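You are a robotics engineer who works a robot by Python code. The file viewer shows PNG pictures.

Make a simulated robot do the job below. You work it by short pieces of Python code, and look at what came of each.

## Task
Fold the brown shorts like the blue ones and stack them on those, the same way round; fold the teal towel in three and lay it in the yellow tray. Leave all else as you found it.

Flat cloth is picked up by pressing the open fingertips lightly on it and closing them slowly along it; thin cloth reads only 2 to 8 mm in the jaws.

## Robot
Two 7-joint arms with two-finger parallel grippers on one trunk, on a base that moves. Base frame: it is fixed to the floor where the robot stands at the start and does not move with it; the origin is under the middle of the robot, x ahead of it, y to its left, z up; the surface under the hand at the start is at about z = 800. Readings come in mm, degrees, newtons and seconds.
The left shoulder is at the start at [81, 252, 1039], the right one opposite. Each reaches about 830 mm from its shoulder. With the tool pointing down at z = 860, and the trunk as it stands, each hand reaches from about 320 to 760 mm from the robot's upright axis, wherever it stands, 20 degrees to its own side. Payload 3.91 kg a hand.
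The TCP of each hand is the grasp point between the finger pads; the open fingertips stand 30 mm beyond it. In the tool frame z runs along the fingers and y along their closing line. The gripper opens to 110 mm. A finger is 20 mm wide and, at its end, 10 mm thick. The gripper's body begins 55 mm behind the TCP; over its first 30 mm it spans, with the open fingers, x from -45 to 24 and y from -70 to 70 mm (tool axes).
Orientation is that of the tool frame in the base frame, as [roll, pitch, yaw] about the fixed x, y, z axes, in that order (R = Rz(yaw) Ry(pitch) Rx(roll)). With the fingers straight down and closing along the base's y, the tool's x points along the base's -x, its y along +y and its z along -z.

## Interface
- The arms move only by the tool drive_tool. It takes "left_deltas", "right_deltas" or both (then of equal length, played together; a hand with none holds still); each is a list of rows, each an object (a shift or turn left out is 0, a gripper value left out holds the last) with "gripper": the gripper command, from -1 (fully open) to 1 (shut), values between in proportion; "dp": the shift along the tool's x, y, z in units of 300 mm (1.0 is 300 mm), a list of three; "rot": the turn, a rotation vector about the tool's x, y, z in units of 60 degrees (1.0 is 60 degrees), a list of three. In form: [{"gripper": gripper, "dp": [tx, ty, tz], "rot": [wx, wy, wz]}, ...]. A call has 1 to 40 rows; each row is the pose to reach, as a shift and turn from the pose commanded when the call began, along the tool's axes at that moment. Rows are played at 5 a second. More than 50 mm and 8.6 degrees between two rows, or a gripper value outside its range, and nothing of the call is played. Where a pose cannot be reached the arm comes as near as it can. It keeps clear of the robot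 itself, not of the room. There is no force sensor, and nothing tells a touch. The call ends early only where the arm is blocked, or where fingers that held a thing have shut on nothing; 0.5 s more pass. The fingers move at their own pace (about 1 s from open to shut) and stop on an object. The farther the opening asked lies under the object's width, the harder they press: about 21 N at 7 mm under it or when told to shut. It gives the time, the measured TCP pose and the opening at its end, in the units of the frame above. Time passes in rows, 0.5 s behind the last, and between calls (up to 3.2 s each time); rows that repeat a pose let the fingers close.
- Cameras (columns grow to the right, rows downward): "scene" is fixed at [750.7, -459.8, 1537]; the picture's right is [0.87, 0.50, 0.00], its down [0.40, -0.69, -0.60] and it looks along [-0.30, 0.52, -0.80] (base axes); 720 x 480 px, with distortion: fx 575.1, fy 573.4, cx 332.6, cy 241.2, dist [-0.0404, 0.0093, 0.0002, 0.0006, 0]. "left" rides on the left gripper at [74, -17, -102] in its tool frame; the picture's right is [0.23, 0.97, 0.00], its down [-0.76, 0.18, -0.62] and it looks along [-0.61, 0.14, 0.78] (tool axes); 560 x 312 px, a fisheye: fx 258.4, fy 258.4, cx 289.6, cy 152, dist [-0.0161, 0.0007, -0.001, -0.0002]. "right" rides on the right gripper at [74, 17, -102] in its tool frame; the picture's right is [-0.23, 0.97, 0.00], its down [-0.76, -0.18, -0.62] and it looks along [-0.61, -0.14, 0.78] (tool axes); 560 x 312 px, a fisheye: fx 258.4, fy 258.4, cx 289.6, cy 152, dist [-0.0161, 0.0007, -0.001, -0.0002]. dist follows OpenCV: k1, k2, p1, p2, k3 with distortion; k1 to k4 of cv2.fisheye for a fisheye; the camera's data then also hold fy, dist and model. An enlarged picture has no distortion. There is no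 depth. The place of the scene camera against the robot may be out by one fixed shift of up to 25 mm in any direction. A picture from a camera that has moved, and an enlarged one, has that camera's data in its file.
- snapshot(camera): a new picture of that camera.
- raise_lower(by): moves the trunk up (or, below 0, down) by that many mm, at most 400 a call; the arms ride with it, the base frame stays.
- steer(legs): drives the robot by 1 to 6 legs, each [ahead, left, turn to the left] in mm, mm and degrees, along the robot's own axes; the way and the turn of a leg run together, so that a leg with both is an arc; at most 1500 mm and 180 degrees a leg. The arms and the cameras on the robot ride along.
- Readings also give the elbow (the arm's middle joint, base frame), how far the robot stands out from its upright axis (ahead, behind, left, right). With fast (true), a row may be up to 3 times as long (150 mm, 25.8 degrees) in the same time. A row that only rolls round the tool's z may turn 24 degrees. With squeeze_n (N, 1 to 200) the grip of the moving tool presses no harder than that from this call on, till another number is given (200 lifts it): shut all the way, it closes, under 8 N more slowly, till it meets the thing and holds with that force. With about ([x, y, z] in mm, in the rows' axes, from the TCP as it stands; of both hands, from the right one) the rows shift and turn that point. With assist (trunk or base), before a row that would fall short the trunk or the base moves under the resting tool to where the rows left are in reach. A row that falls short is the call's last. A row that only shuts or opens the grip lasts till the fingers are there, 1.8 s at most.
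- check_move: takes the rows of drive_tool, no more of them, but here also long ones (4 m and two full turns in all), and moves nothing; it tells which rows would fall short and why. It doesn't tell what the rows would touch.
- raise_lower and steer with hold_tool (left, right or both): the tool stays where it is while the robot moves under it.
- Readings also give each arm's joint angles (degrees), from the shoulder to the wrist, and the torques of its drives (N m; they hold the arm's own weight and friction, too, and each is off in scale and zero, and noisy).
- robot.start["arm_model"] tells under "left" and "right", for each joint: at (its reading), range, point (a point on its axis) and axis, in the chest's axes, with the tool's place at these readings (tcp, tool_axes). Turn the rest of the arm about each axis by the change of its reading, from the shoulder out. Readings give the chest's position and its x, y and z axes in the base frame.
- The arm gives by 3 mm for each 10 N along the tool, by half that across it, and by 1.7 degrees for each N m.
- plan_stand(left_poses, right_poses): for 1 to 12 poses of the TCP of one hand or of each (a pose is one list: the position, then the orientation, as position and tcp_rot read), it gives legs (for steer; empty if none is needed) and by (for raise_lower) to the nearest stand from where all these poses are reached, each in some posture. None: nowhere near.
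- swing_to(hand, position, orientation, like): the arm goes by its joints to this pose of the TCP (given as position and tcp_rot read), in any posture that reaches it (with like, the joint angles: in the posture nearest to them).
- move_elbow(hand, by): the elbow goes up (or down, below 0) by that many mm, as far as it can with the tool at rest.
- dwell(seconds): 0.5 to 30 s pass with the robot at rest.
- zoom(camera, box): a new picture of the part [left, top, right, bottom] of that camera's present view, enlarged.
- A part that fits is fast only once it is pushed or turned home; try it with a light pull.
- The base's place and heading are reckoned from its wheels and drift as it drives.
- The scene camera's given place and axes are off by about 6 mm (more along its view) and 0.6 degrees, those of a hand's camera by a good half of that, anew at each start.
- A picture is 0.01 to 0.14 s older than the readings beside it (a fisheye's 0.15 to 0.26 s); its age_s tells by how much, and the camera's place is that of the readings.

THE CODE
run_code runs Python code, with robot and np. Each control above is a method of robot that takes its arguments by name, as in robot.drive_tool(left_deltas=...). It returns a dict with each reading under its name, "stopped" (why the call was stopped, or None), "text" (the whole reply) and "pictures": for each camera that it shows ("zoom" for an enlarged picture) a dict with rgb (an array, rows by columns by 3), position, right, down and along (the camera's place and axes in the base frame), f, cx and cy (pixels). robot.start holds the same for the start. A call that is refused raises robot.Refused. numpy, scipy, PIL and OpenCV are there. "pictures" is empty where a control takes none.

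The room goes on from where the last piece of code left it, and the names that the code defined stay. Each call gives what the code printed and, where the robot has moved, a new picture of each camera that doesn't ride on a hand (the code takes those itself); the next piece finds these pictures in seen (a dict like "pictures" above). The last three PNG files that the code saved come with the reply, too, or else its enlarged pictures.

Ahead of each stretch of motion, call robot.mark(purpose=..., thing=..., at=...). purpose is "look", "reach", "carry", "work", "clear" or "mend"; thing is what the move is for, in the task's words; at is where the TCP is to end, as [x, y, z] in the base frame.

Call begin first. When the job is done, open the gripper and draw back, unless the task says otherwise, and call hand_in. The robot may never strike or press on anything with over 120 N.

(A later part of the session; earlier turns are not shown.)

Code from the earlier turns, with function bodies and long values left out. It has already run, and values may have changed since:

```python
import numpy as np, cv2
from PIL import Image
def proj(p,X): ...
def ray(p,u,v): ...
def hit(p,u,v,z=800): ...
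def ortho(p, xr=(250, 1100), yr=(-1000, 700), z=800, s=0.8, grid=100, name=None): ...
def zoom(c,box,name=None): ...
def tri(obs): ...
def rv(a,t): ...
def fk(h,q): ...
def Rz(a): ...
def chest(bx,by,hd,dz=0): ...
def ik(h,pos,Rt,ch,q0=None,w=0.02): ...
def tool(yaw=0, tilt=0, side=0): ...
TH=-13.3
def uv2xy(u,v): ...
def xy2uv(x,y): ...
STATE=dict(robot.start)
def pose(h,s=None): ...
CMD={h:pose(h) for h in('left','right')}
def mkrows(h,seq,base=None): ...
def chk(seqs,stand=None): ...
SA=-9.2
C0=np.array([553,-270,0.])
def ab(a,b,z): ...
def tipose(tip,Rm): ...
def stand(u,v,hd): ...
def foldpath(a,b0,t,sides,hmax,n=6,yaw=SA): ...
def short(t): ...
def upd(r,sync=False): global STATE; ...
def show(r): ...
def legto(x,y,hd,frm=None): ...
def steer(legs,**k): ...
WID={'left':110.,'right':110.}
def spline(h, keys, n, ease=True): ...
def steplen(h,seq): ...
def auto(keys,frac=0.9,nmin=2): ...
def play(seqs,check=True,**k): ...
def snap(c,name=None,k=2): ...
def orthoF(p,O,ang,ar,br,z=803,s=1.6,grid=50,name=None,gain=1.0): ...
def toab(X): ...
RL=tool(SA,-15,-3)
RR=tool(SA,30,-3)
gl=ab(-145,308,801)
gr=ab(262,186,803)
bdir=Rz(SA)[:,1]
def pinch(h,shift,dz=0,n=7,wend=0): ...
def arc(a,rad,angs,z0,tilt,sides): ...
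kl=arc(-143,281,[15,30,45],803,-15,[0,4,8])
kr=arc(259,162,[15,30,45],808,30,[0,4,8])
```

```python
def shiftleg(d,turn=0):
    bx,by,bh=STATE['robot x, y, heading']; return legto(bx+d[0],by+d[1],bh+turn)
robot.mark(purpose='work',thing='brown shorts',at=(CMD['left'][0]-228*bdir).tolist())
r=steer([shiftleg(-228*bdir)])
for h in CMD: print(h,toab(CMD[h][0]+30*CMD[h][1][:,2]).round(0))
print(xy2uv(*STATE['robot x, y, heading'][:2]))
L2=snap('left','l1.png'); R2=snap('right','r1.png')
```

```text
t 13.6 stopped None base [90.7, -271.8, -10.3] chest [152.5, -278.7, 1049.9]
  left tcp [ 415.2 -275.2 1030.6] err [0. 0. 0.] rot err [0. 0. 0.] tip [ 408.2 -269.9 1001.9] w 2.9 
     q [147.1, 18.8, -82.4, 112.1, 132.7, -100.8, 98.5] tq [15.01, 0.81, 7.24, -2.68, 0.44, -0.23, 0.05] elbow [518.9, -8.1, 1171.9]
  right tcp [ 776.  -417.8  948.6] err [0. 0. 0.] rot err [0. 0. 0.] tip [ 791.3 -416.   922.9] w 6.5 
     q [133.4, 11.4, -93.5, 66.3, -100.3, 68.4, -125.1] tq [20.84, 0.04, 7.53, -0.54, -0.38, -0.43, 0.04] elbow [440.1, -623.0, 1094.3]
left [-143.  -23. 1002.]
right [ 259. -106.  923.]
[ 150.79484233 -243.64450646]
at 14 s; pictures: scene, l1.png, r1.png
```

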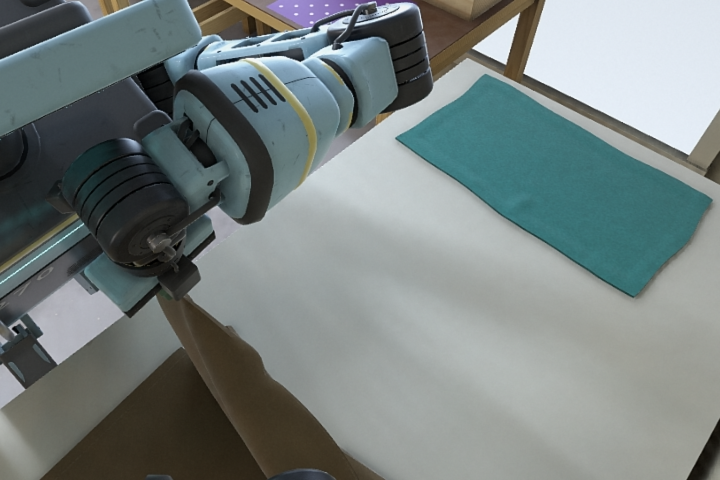

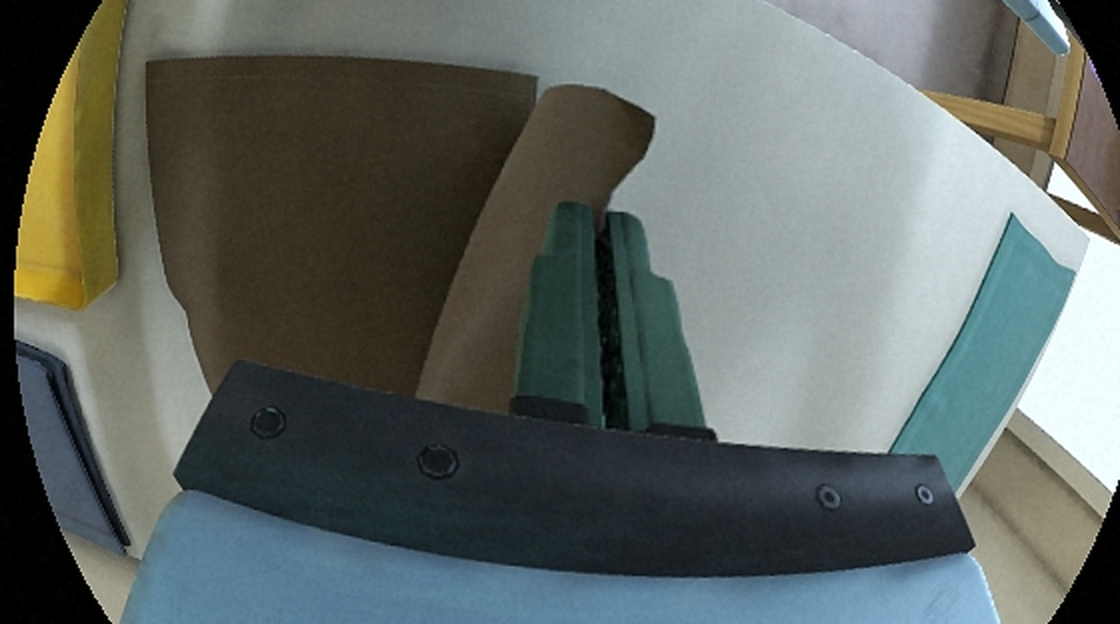

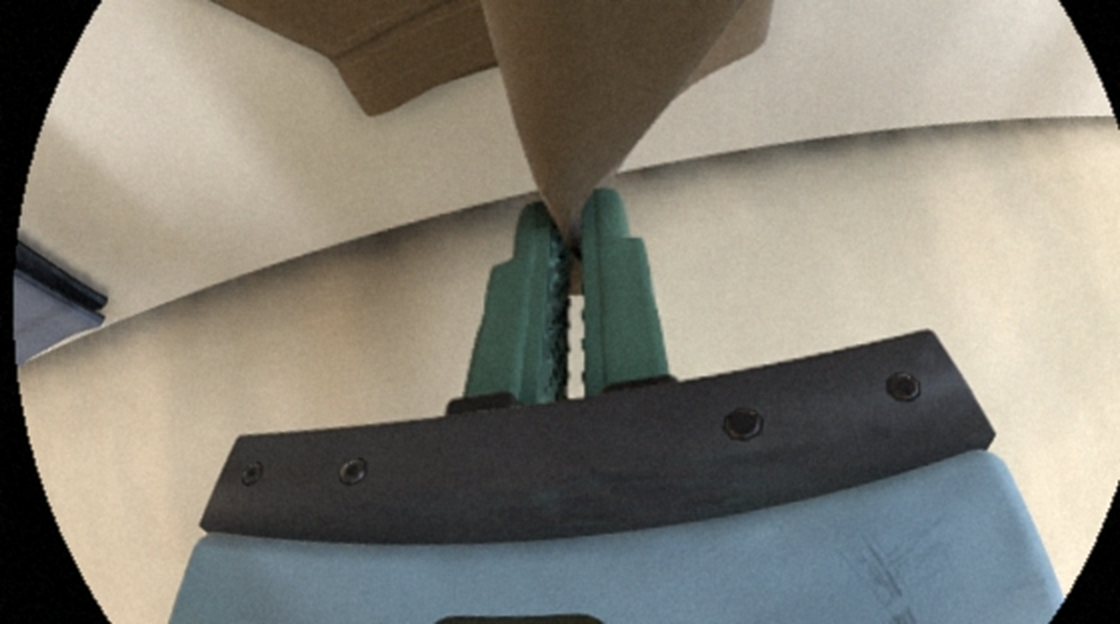

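```python
a=zoom('scene',[130,280,400,480],'a.png')
zb2=zoom('left',[8,165,75,280],'b.png'); print(zb2['f'])
orthoF(L2,C0,SA,(-300,450),(-800,200),s=1.2,name='c.png',gain=1.4);
```

```text
269.6
at 14 s; pictures: a.png, b.png, c.png
```

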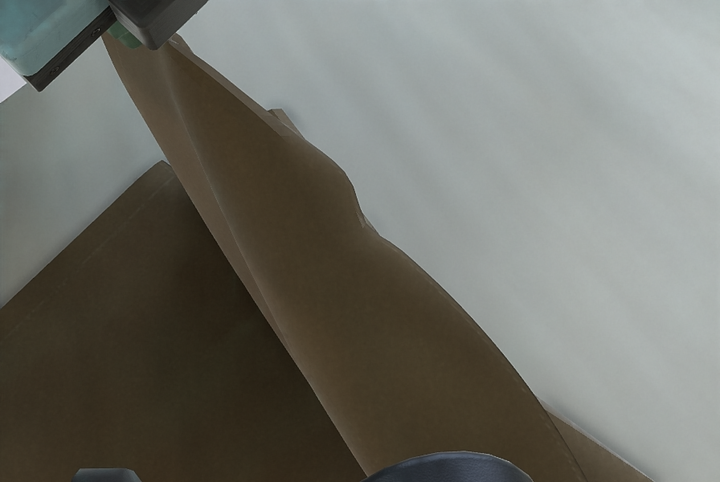

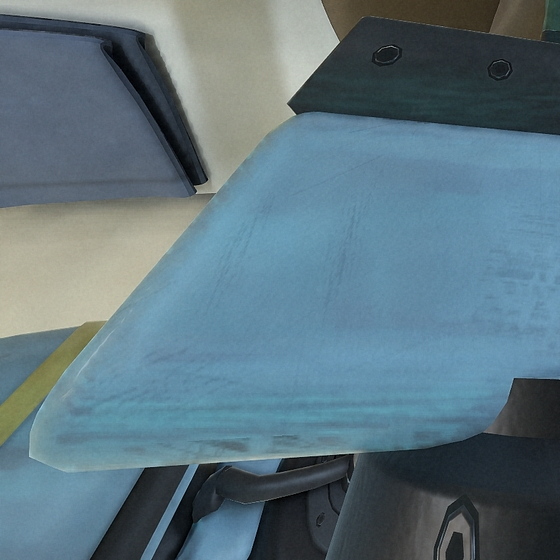

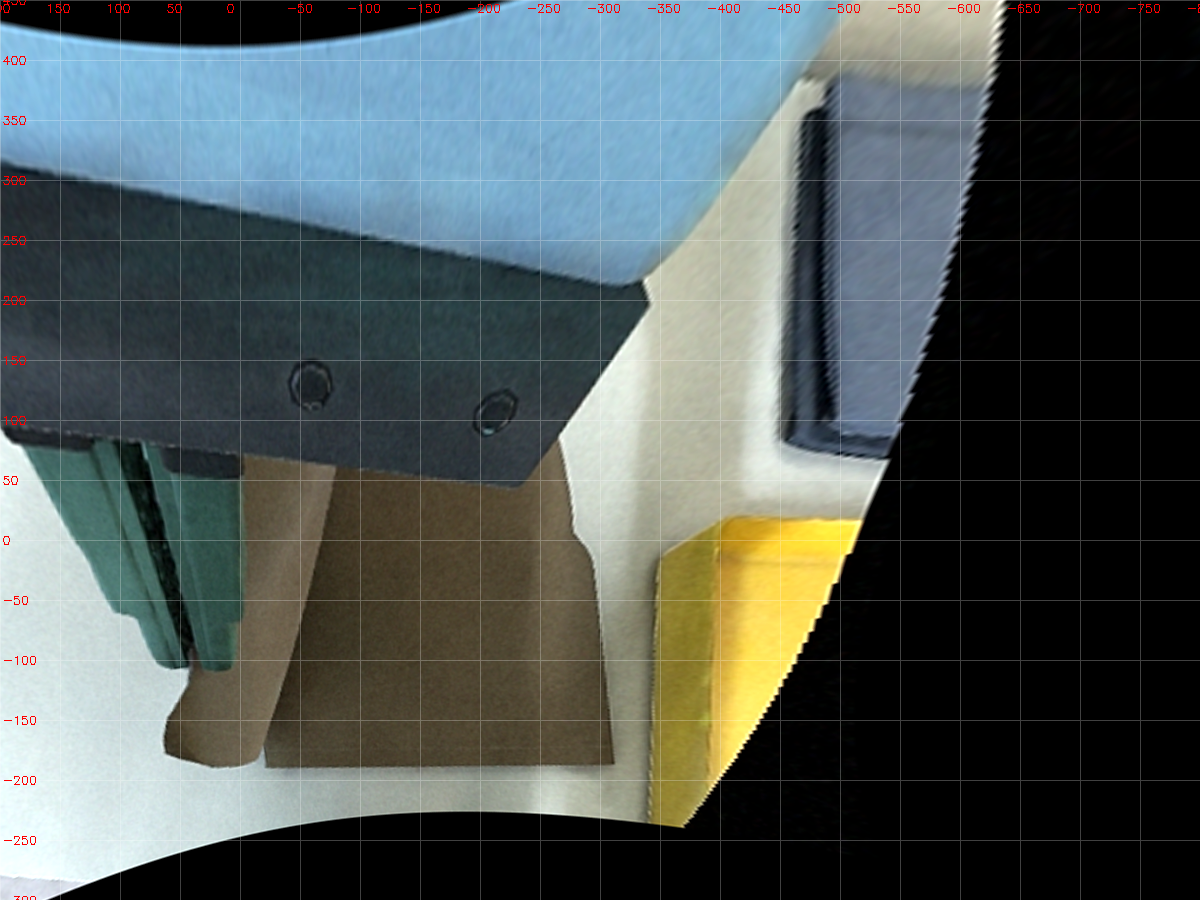

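```python
robot.mark(purpose='work',thing='brown shorts',at=(CMD['left'][0]-110*bdir).tolist())
vdir=Rz(TH)[:,1]; udir=Rz(TH)[:,0]
r=steer([shiftleg(-110*vdir)],hold_tool='right')
for h in CMD: print(h,toab(CMD[h][0]+30*CMD[h][1][:,2]).round(0))
print(xy2uv(*STATE['robot x, y, heading'][:2]))
L2=snap('left','l1.png'); R2=snap('right','r1.png')
orthoF(L2,C0,SA,(-300,450),(-800,200),s=1.2,name='c.png',gain=1.4);
```

```text
t 17.0 stopped None base [64.3, -371.5, -10.0] chest [128.3, -382.3, 1049.9]
  left tcp [ 391.  -378.7 1030.8] err [0. 0. 0.] rot err [0. 0. 0.] tip [ 384.  -373.4 1002.1] w 2.9 
     q [147.1, 18.8, -82.4, 112.1, 132.7, -100.8, 98.5] tq [14.71, 1.38, 7.29, -2.32, 0.42, -0.08, 0.07] elbow [494.9, -112.1, 1172.0]
  right tcp [ 777.1 -413.3  948.9] err [0. 0. 0.] rot err [0. 0. 0.] tip [ 792.3 -411.4  923.1] w 6.5 
     q [132.3, -10.0, -92.4, 41.0, -99.3, 68.6, -129.5] tq [20.86, 1.3, 5.09, -0.08, -0.39, -0.45, 0.08] elbow [429.8, -604.1, 1087.1]
left [-150. -129. 1002.]
right [ 259. -101.  923.]
[ 148.03887888 -346.74375314]
at 17 s; pictures: scene, l1.png, r1.png, c.png
```

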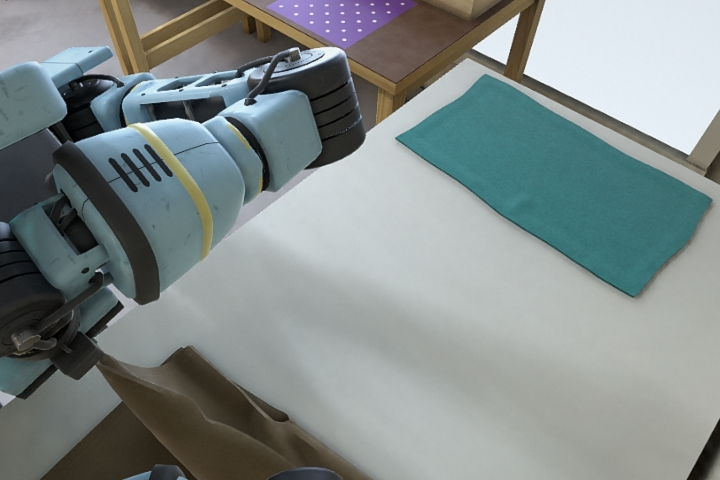

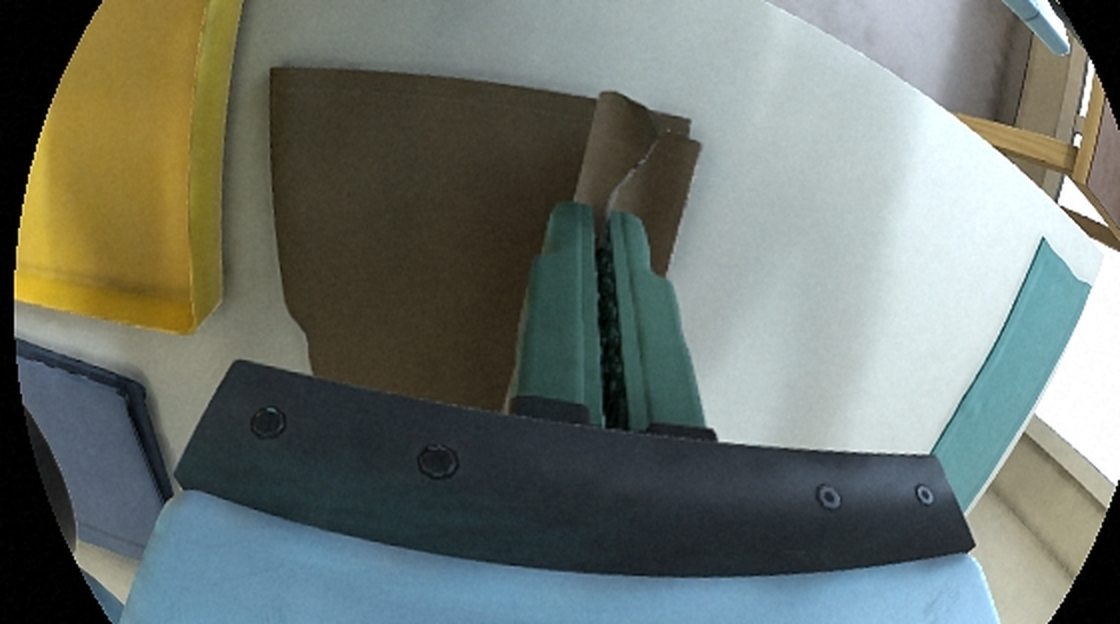

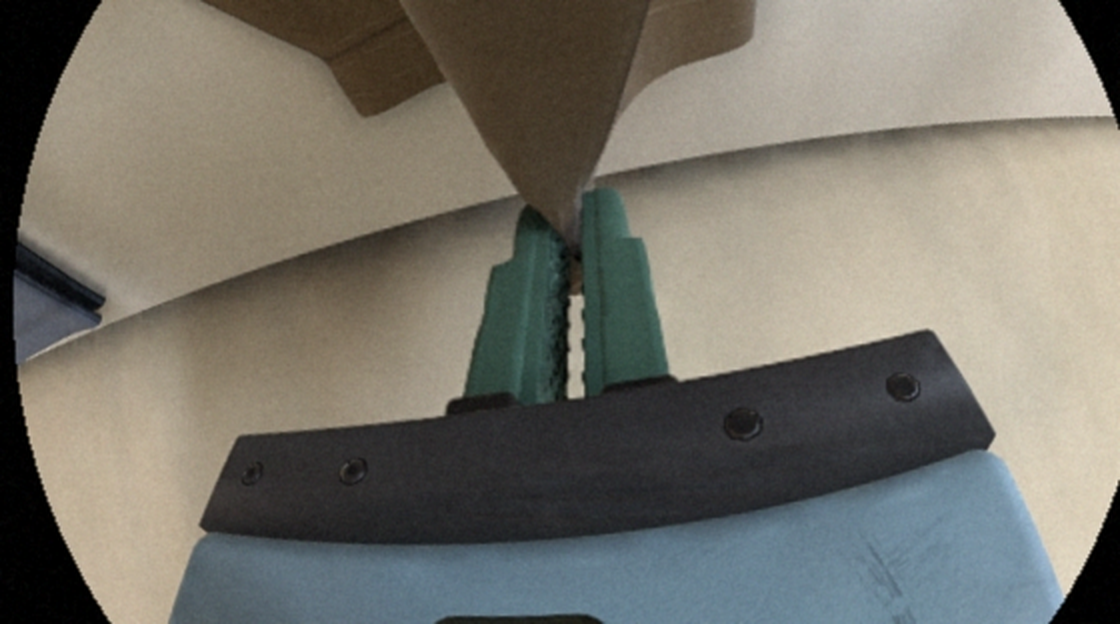

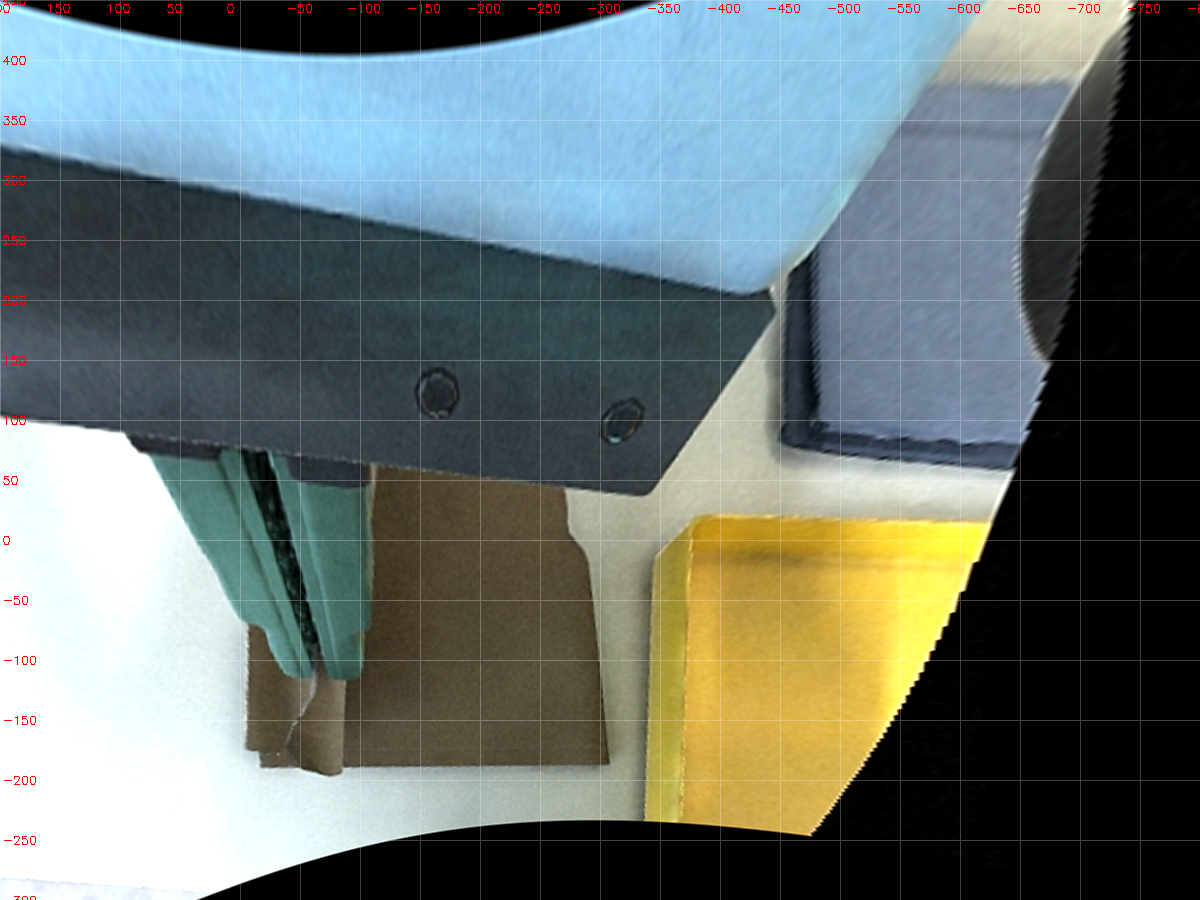

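```python
print('waist R',toab(hit(R2,186,58,812)).round(0),toab(hit(R2,165,31,810)).round(0), 'fold',toab(hit(R2,376,18,812)).round(0))
kl=[(*tipose(ab(-146,-200,950),tool(SA,-15,11)),None),(*tipose(ab(-145,-264,838),tool(SA,-15,15)),None)]
kr=[(*tipose(ab(260,-128,888),tool(SA,30,20)),None),(*tipose(ab(261,-147,842),tool(SA,30,33)),None)]
robot.mark(purpose='work',thing='brown shorts',at=kl[-1][0].tolist())
r=play(auto({'left':kl,'right':kr},nmin=9))
L2=snap('left','l1.png'); R2=snap('right','r1.png')
```

```text
waist R [ 288. -182.  812.] [ 250. -186.  810.] fold [299.  11. 812.]
t 19.6 stopped None base [64.3, -371.7, -10.0] chest [128.4, -382.7, 1049.7]
  left tcp [ 373.3 -516.7  865.1] err [-0.5 -0.4 -0.9] rot err [ 0. -0. -0.] tip [ 367.1 -507.8  837.1] w 2.9 
     q [134.3, -9.7, -98.7, 91.7, 117.5, -91.8, 97.3] tq [14.84, 1.92, 8.21, -0.45, 0.36, -0.16, 0.08] elbow [488.1, -277.9, 1094.0]
  right tcp [ 772.4 -471.8  864.1] err [ 0.3 -0.8  0.3] rot err [ 0.2 -0.1 -0.1] tip [ 787.5 -457.6  842.4] w 6.1 
     q [117.1, 11.8, -84.7, 61.1, -93.4, 46.9, -142.6] tq [21.34, -1.0, 7.55, 2.04, 0.07, -0.68, 0.1] elbow [418.0, -730.1, 1003.9]
at 20 s; pictures: scene, l1.png, r1.png
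```

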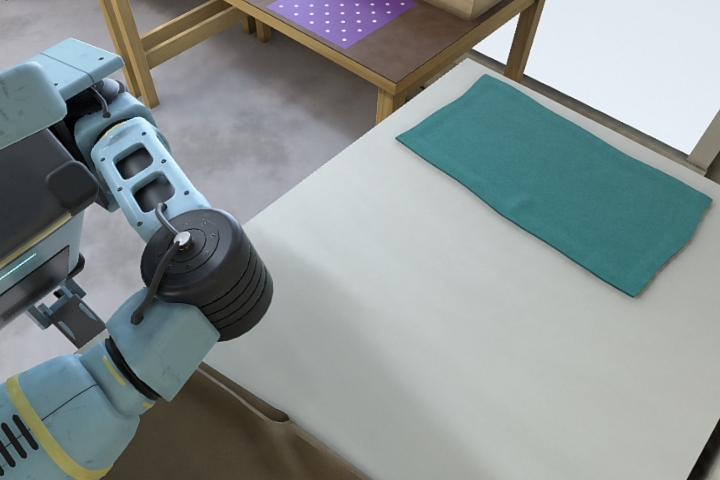

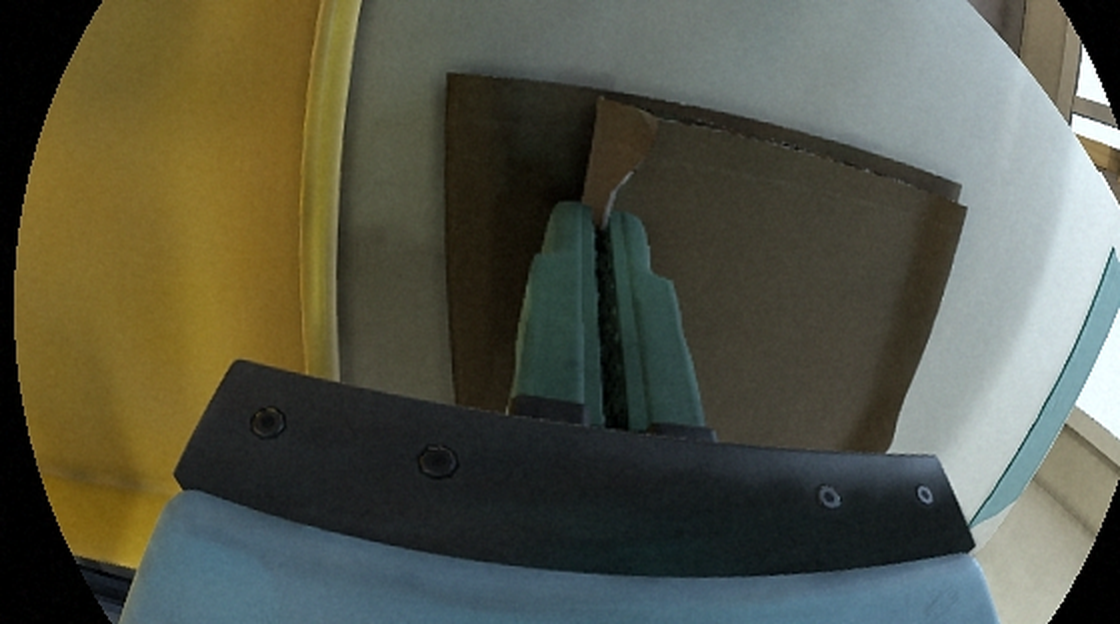

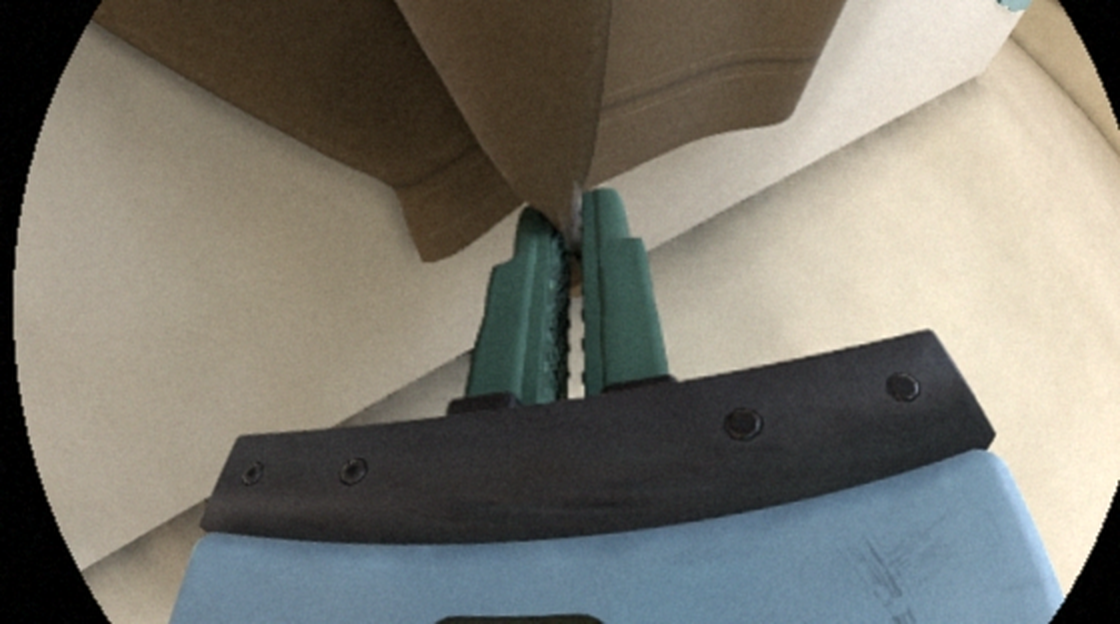

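```python
orthoF(L2,C0,SA,(-250,50),(-400,50),z=808,s=2.6,name='a.png',gain=1.6)
zz=zoom('left',[250,30,370,130],'b.png')
orthoF(R2,C0,SA,(150,400),(-300,100),z=810,s=2.6,name='c.png',gain=1.2);
```

```text
at 20 s; pictures: a.png, b.png, c.png
```

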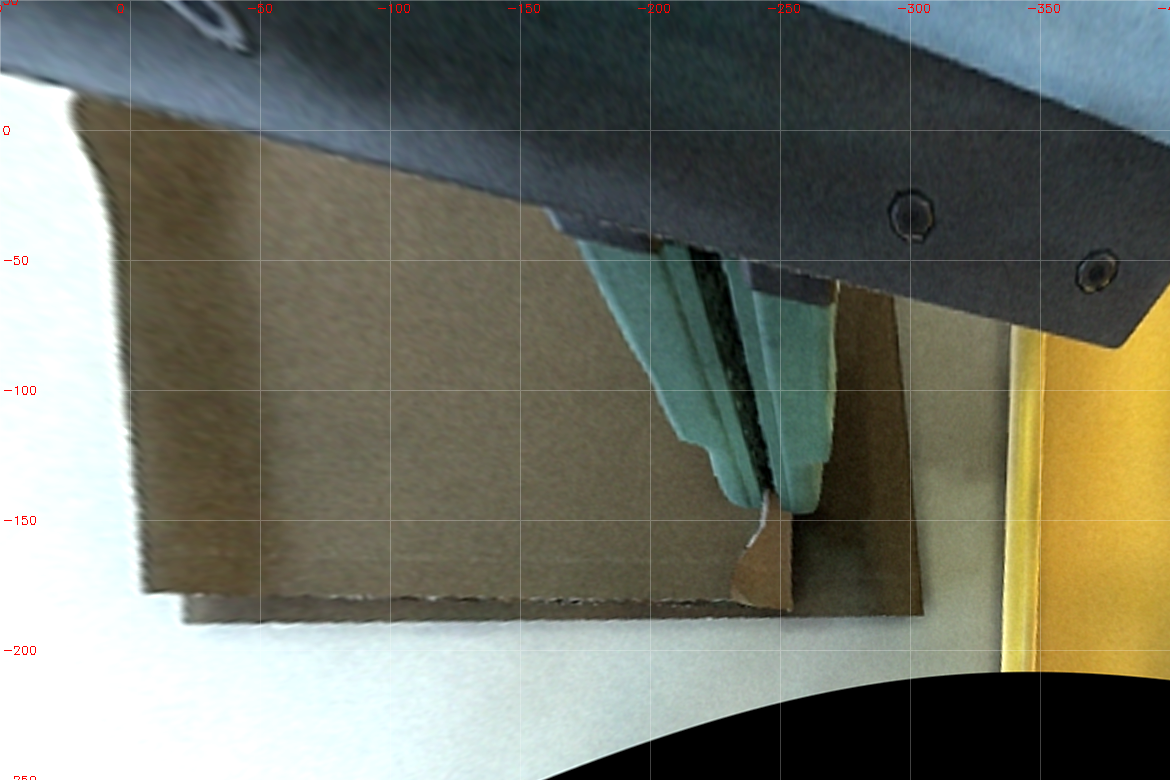

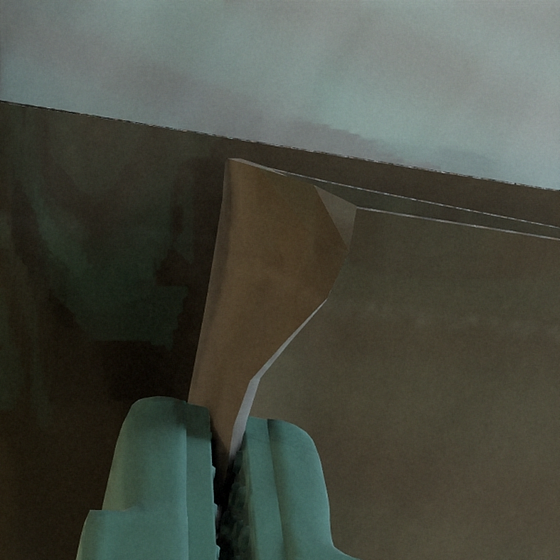

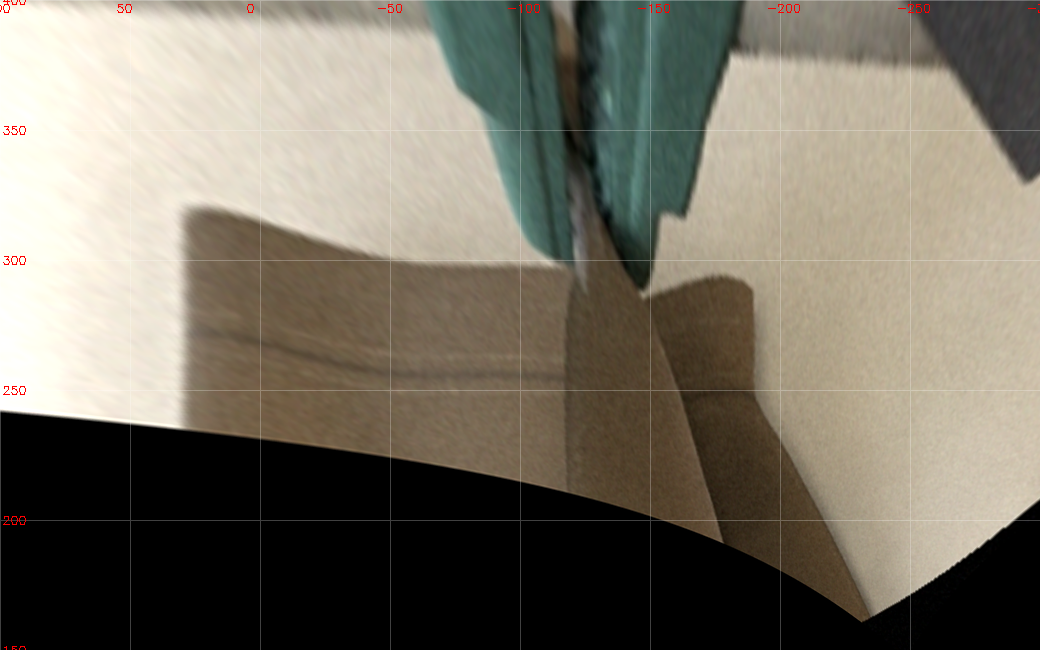

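```python
kl=[(*tipose(ab(-150,-292,821),tool(SA,-15,12)),None)]
kr=[(*tipose(ab(258,-163,826),tool(SA,30,38)),None)]
robot.mark(purpose='work',thing='brown shorts',at=kl[-1][0].tolist())
r=play(auto({'left':kl,'right':kr},nmin=4))
L2=snap('left','l1.png'); R2=snap('right','r1.png')
orthoF(L2,C0,SA,(-250,50),(-400,50),z=808,s=2.6,name='a.png',gain=1.6);
```

```text
t 21.0 stopped None base [64.2, -371.6, -10.0] chest [128.3, -382.4, 1050.8]
  left tcp [ 365.  -542.1  849.2] err [ 0.3 -0.5 -0.1] rot err [ 0.1  0.1 -0.2] tip [ 358.5 -534.6  820.9] w 2.9 
     q [129.6, -12.6, -97.2, 88.3, 113.0, -91.2, 98.2] tq [15.44, 0.82, 8.08, 0.01, 0.52, 0.16, 0.09] elbow [483.0, -293.1, 1070.0]
  right tcp [ 766.4 -488.9  846.7] err [-0.6 -0.4  0.2] rot err [0. 0. 0.] tip [ 781.  -472.6  826.2] w 6.1 
     q [112.8, 15.4, -81.7, 62.5, -89.1, 44.3, -150.5] tq [20.77, -1.17, 7.56, 2.28, 0.13, -0.76, 0.11] elbow [408.0, -750.1, 982.8]
at 21 s; pictures: scene, l1.png, r1.png, a.png
```

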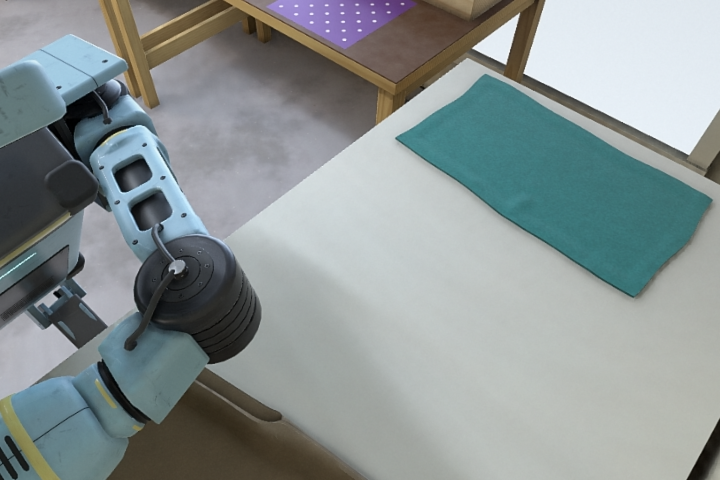

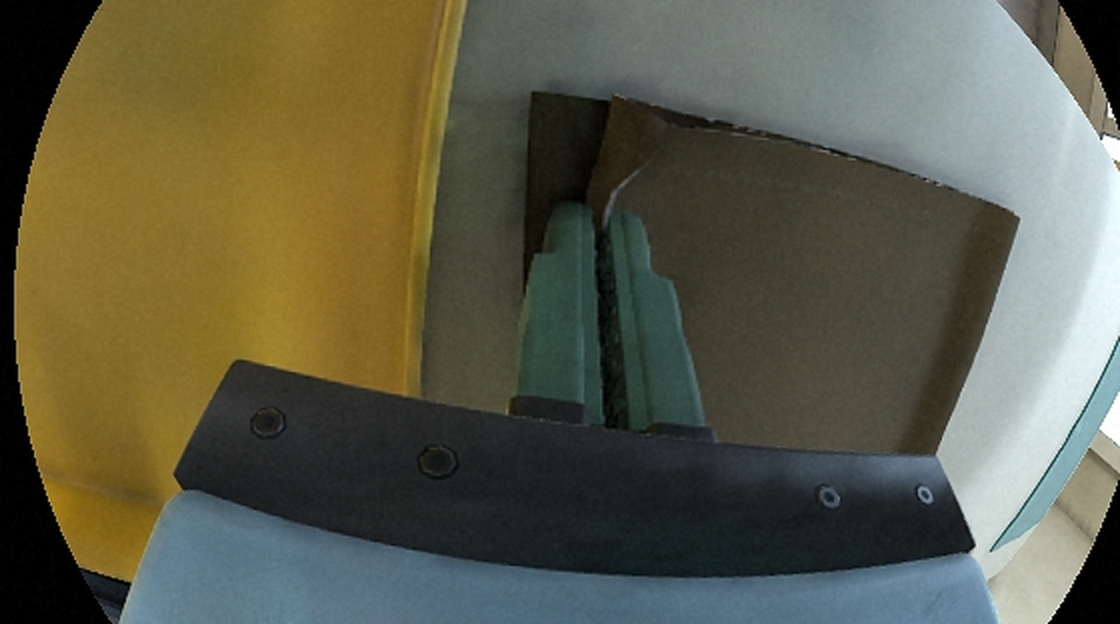

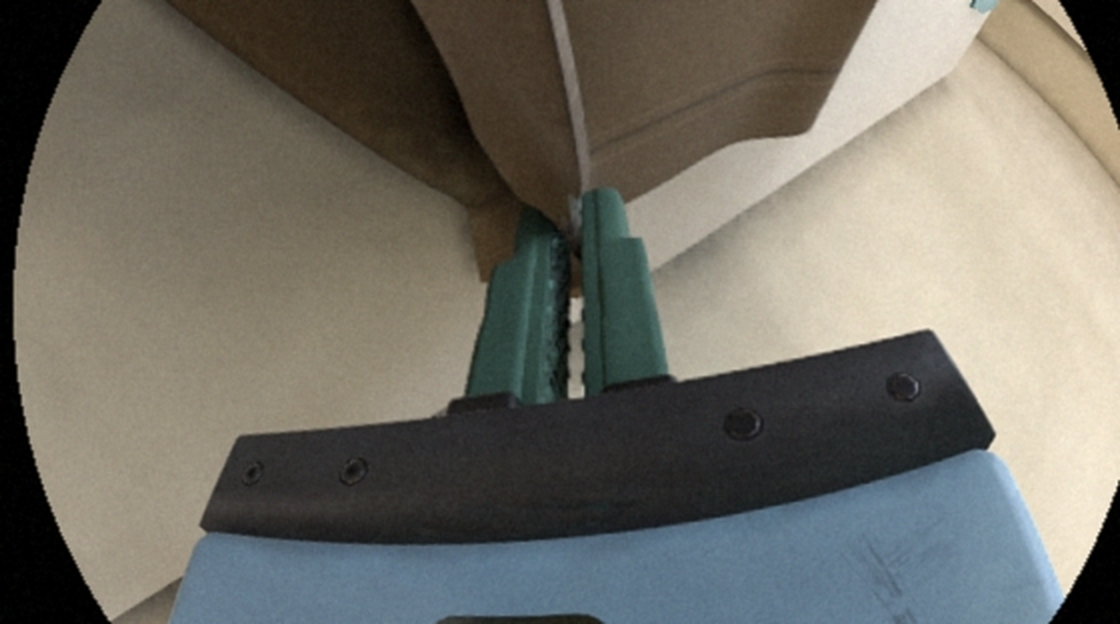

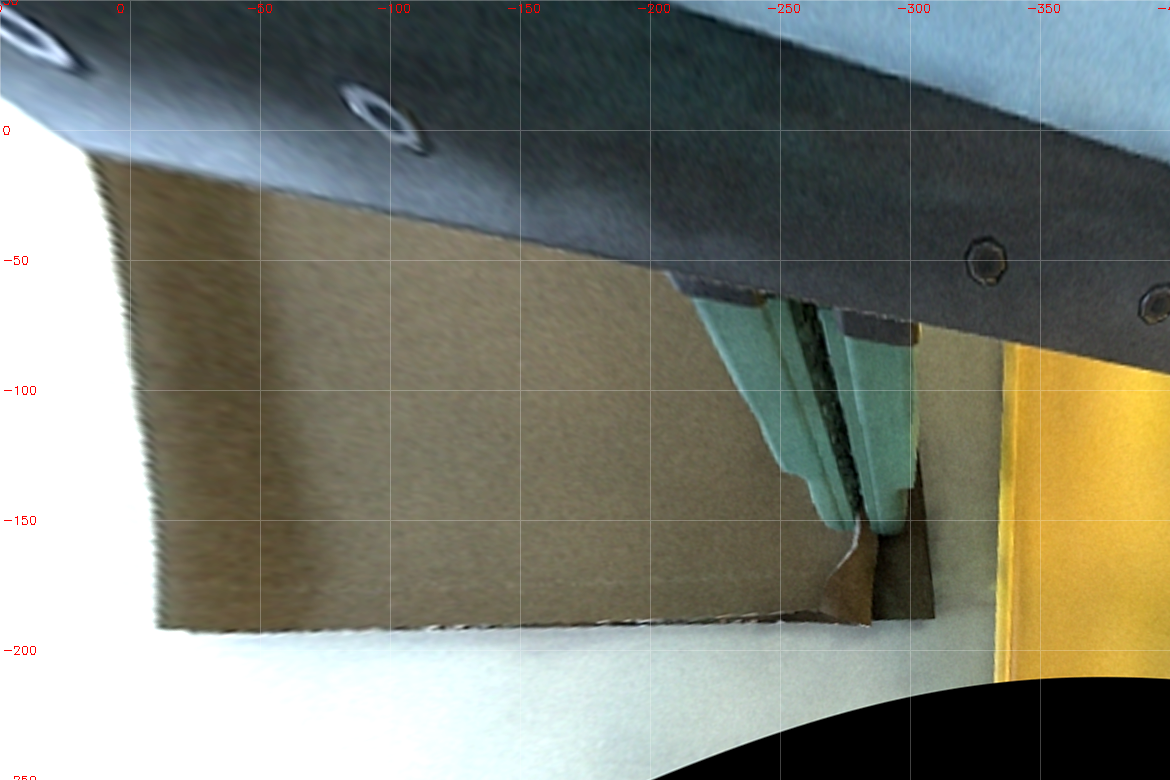

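```python
pl,Rl=CMD['left']; pr,Rr=CMD['right']
sl=[(pl,Rl,20),(pl,Rl,20)]+[(*tipose(ab(-150,b_,z_),tool(SA,-15,s_)),20) for b_,z_,s_ in [(-300,825,10),(-308,835,8),(-313,850,6),(-313,875,4),(-305,910,2),(-290,945,0),(-280,960,0)]]
sr=[(pr,Rr,22),(pr,Rr,22)]+[(*tipose(ab(a_,b_,z_),tool(SA,t_,s_)),22) for a_,b_,z_,t_,s_ in [(258,-178,827,30,38),(258,-195,832,30,37),(256,-212,845,29,33),(248,-225,870,26,27),(230,-235,900,22,21),(205,-240,930,18,15),(190,-242,945,15,10)]]
robot.mark(purpose='clear',thing='brown shorts',at=sl[-1][0].tolist())
print(steplen('left',sl),steplen('right',sr))
r=play({'left':sl,'right':sr})
L2=snap('left','l1.png'); R2=snap('right','r1.png')
```

```text
0.770387365373871 0.8383823702197039
t 23.8 stopped None base [64.3, -371.6, -10.1] chest [128.6, -382.6, 1050.7]
  left tcp [ 368.1 -524.3  988.8] err [ 0.3 -0.6 -0.2] rot err [ 0.1 -0.  -0.2] tip [ 360.4 -523.   959.8] w 19.8 
     q [138.8, -2.4, -81.4, 95.6, 120.8, -93.3, 102.1] tq [14.97, 1.7, 7.97, -1.65, 0.39, -0.1, -0.02] elbow [495.1, -237.0, 1131.1]
  right tcp [ 693.3 -543.9  973.5] err [-0.2 -0.7 -0. ] rot err [ 0.1 -0.  -0.1] tip [ 701.7 -539.9  945. ] w 22.1 
     q [134.6, 17.4, -87.6, 71.3, -87.7, 81.7, -127.5] tq [19.61, 0.07, 7.39, 0.29, -0.14, -0.23, 0.1] elbow [403.0, -759.9, 1102.9]
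at 24 s; pictures: scene, l1.png, r1.png
```

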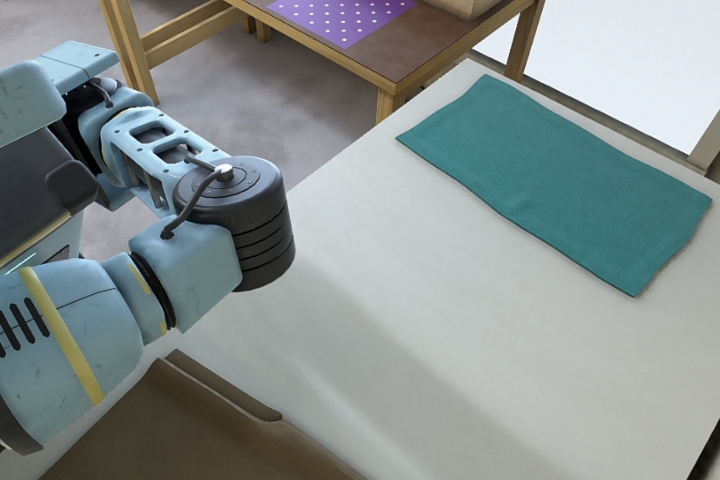

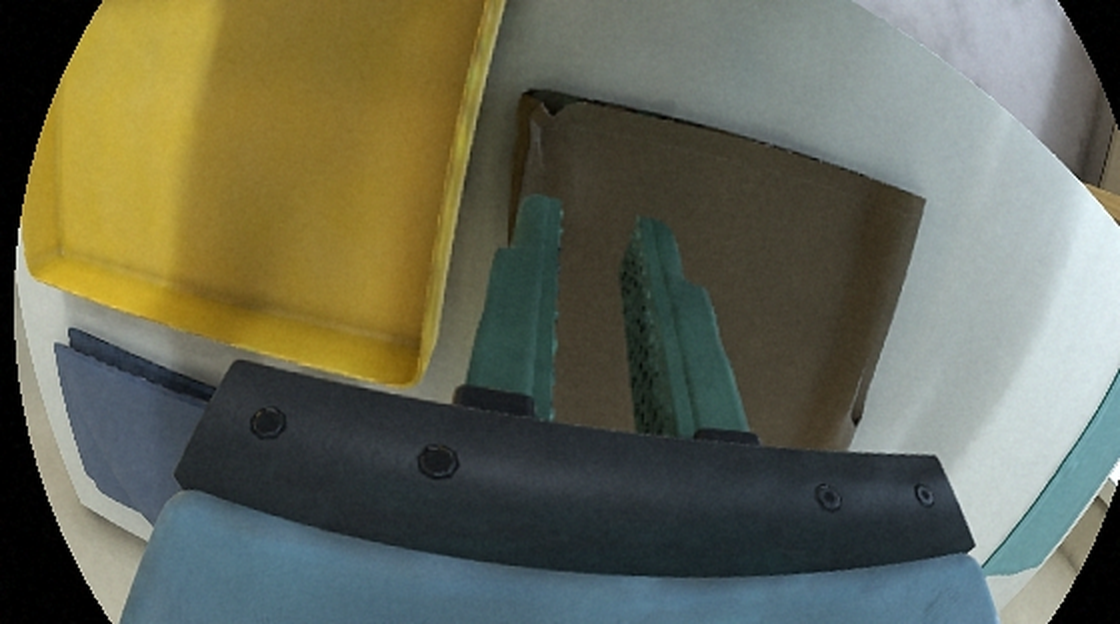

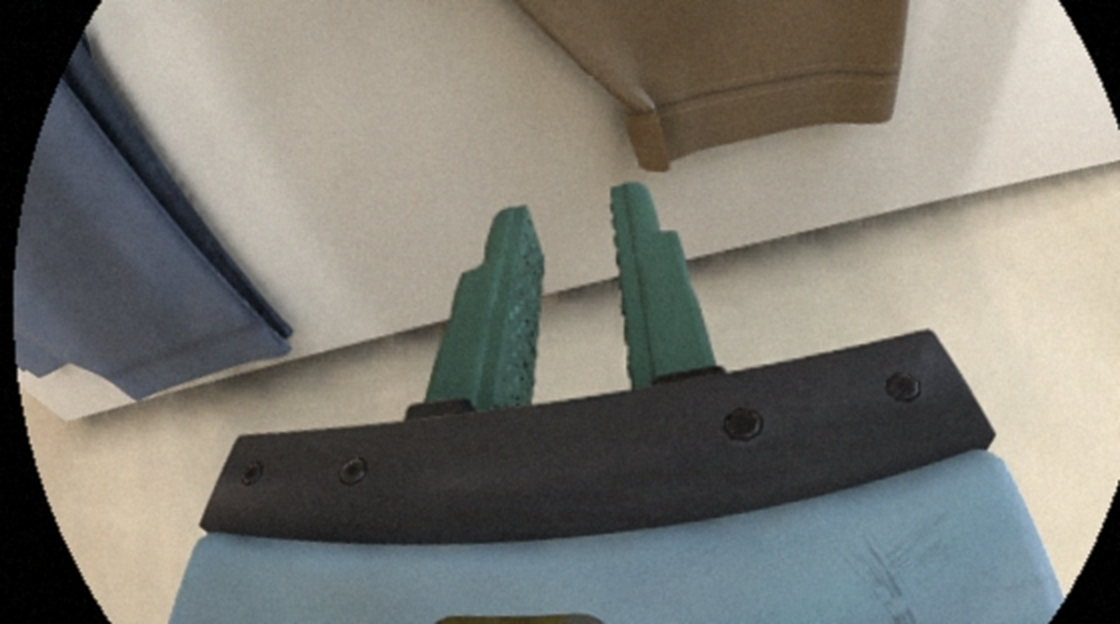

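```python
a=zoom('left',[230,30,330,130],'a.png')
b=zoom('right',[270,10,370,110],'b.png')
i1=orthoF(L2,C0,SA,(-300,400),(-800,100),z=808,s=1.1,gain=1.4); i2=orthoF(R2,C0,SA,(0,400),(-800,100),z=808,s=1.1,gain=1.1)
Image.fromarray(np.vstack([i2,i1])).save('c.png')
```

```text
at 24 s; pictures: a.png, b.png, c.png
```

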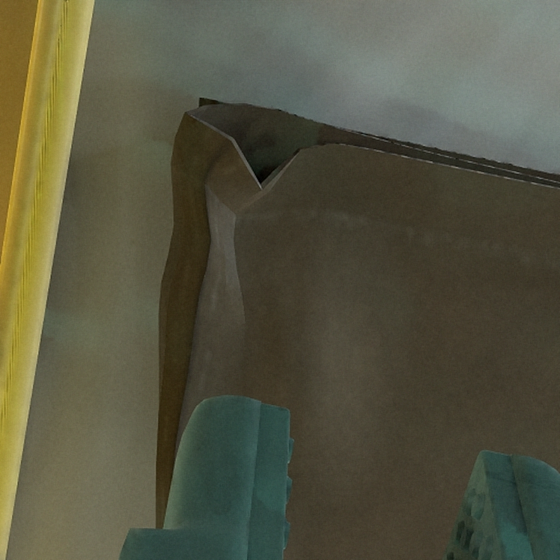

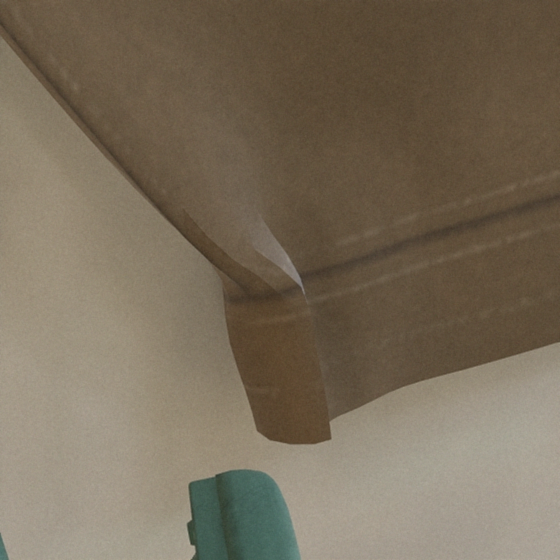

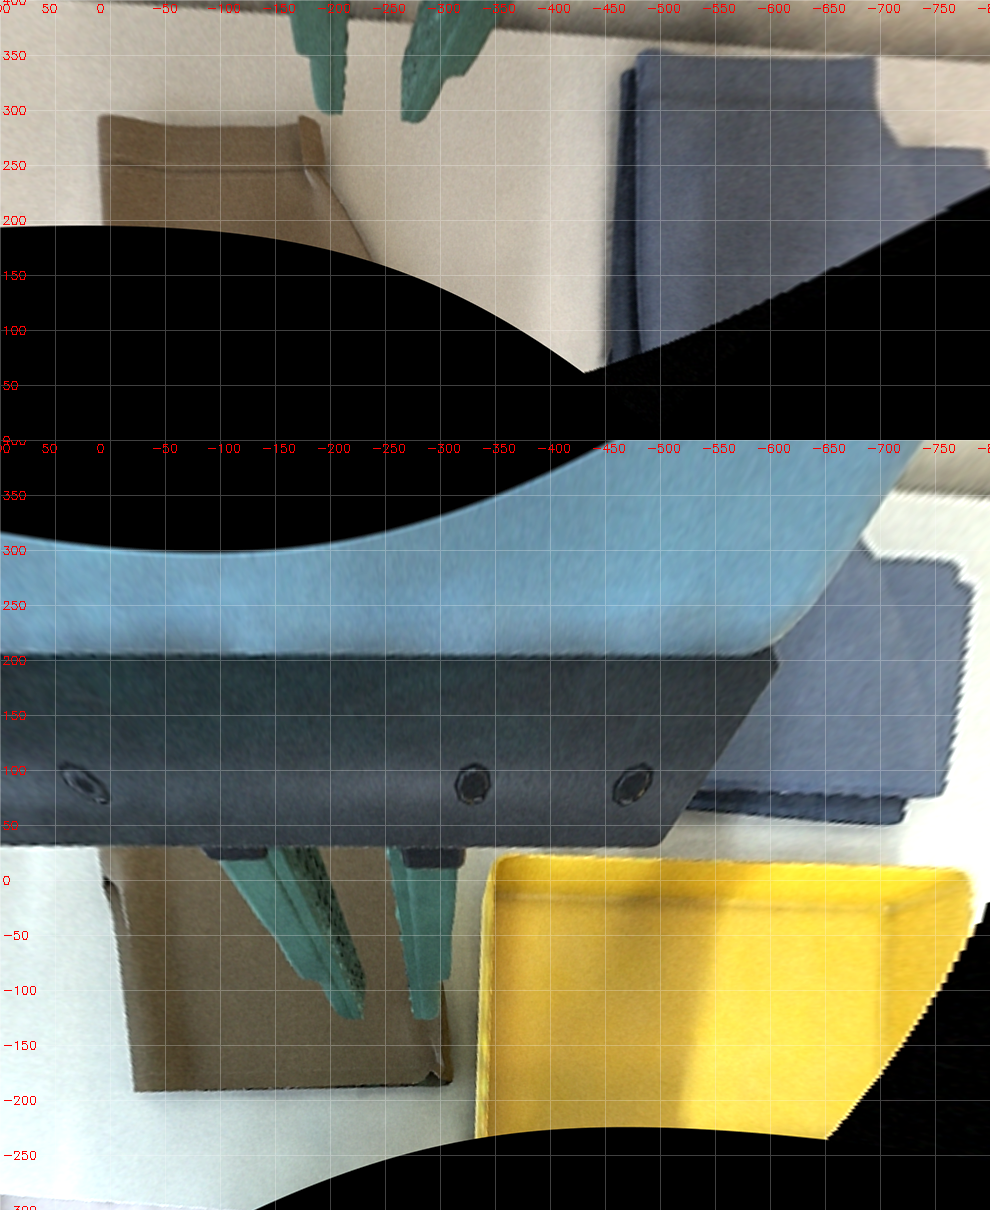

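```python
zA=zoom('right',[30,165,85,205],'a.png'); zB=zoom('left',[36,215,85,265],'b.png'); zC=zoom('right',[110,140,160,190],'c.png')
print(zA['f'],zB['f'],zC['f'],toab(L2['position']),toab(R2['position']))
```

```text
854.0 778.1 1866.5 [-187.60989216 -297.11733097 1105.3       ] [  83.90683628 -248.48127258 1054.3       ]
at 24 s; pictures: a.png, b.png, c.png
```

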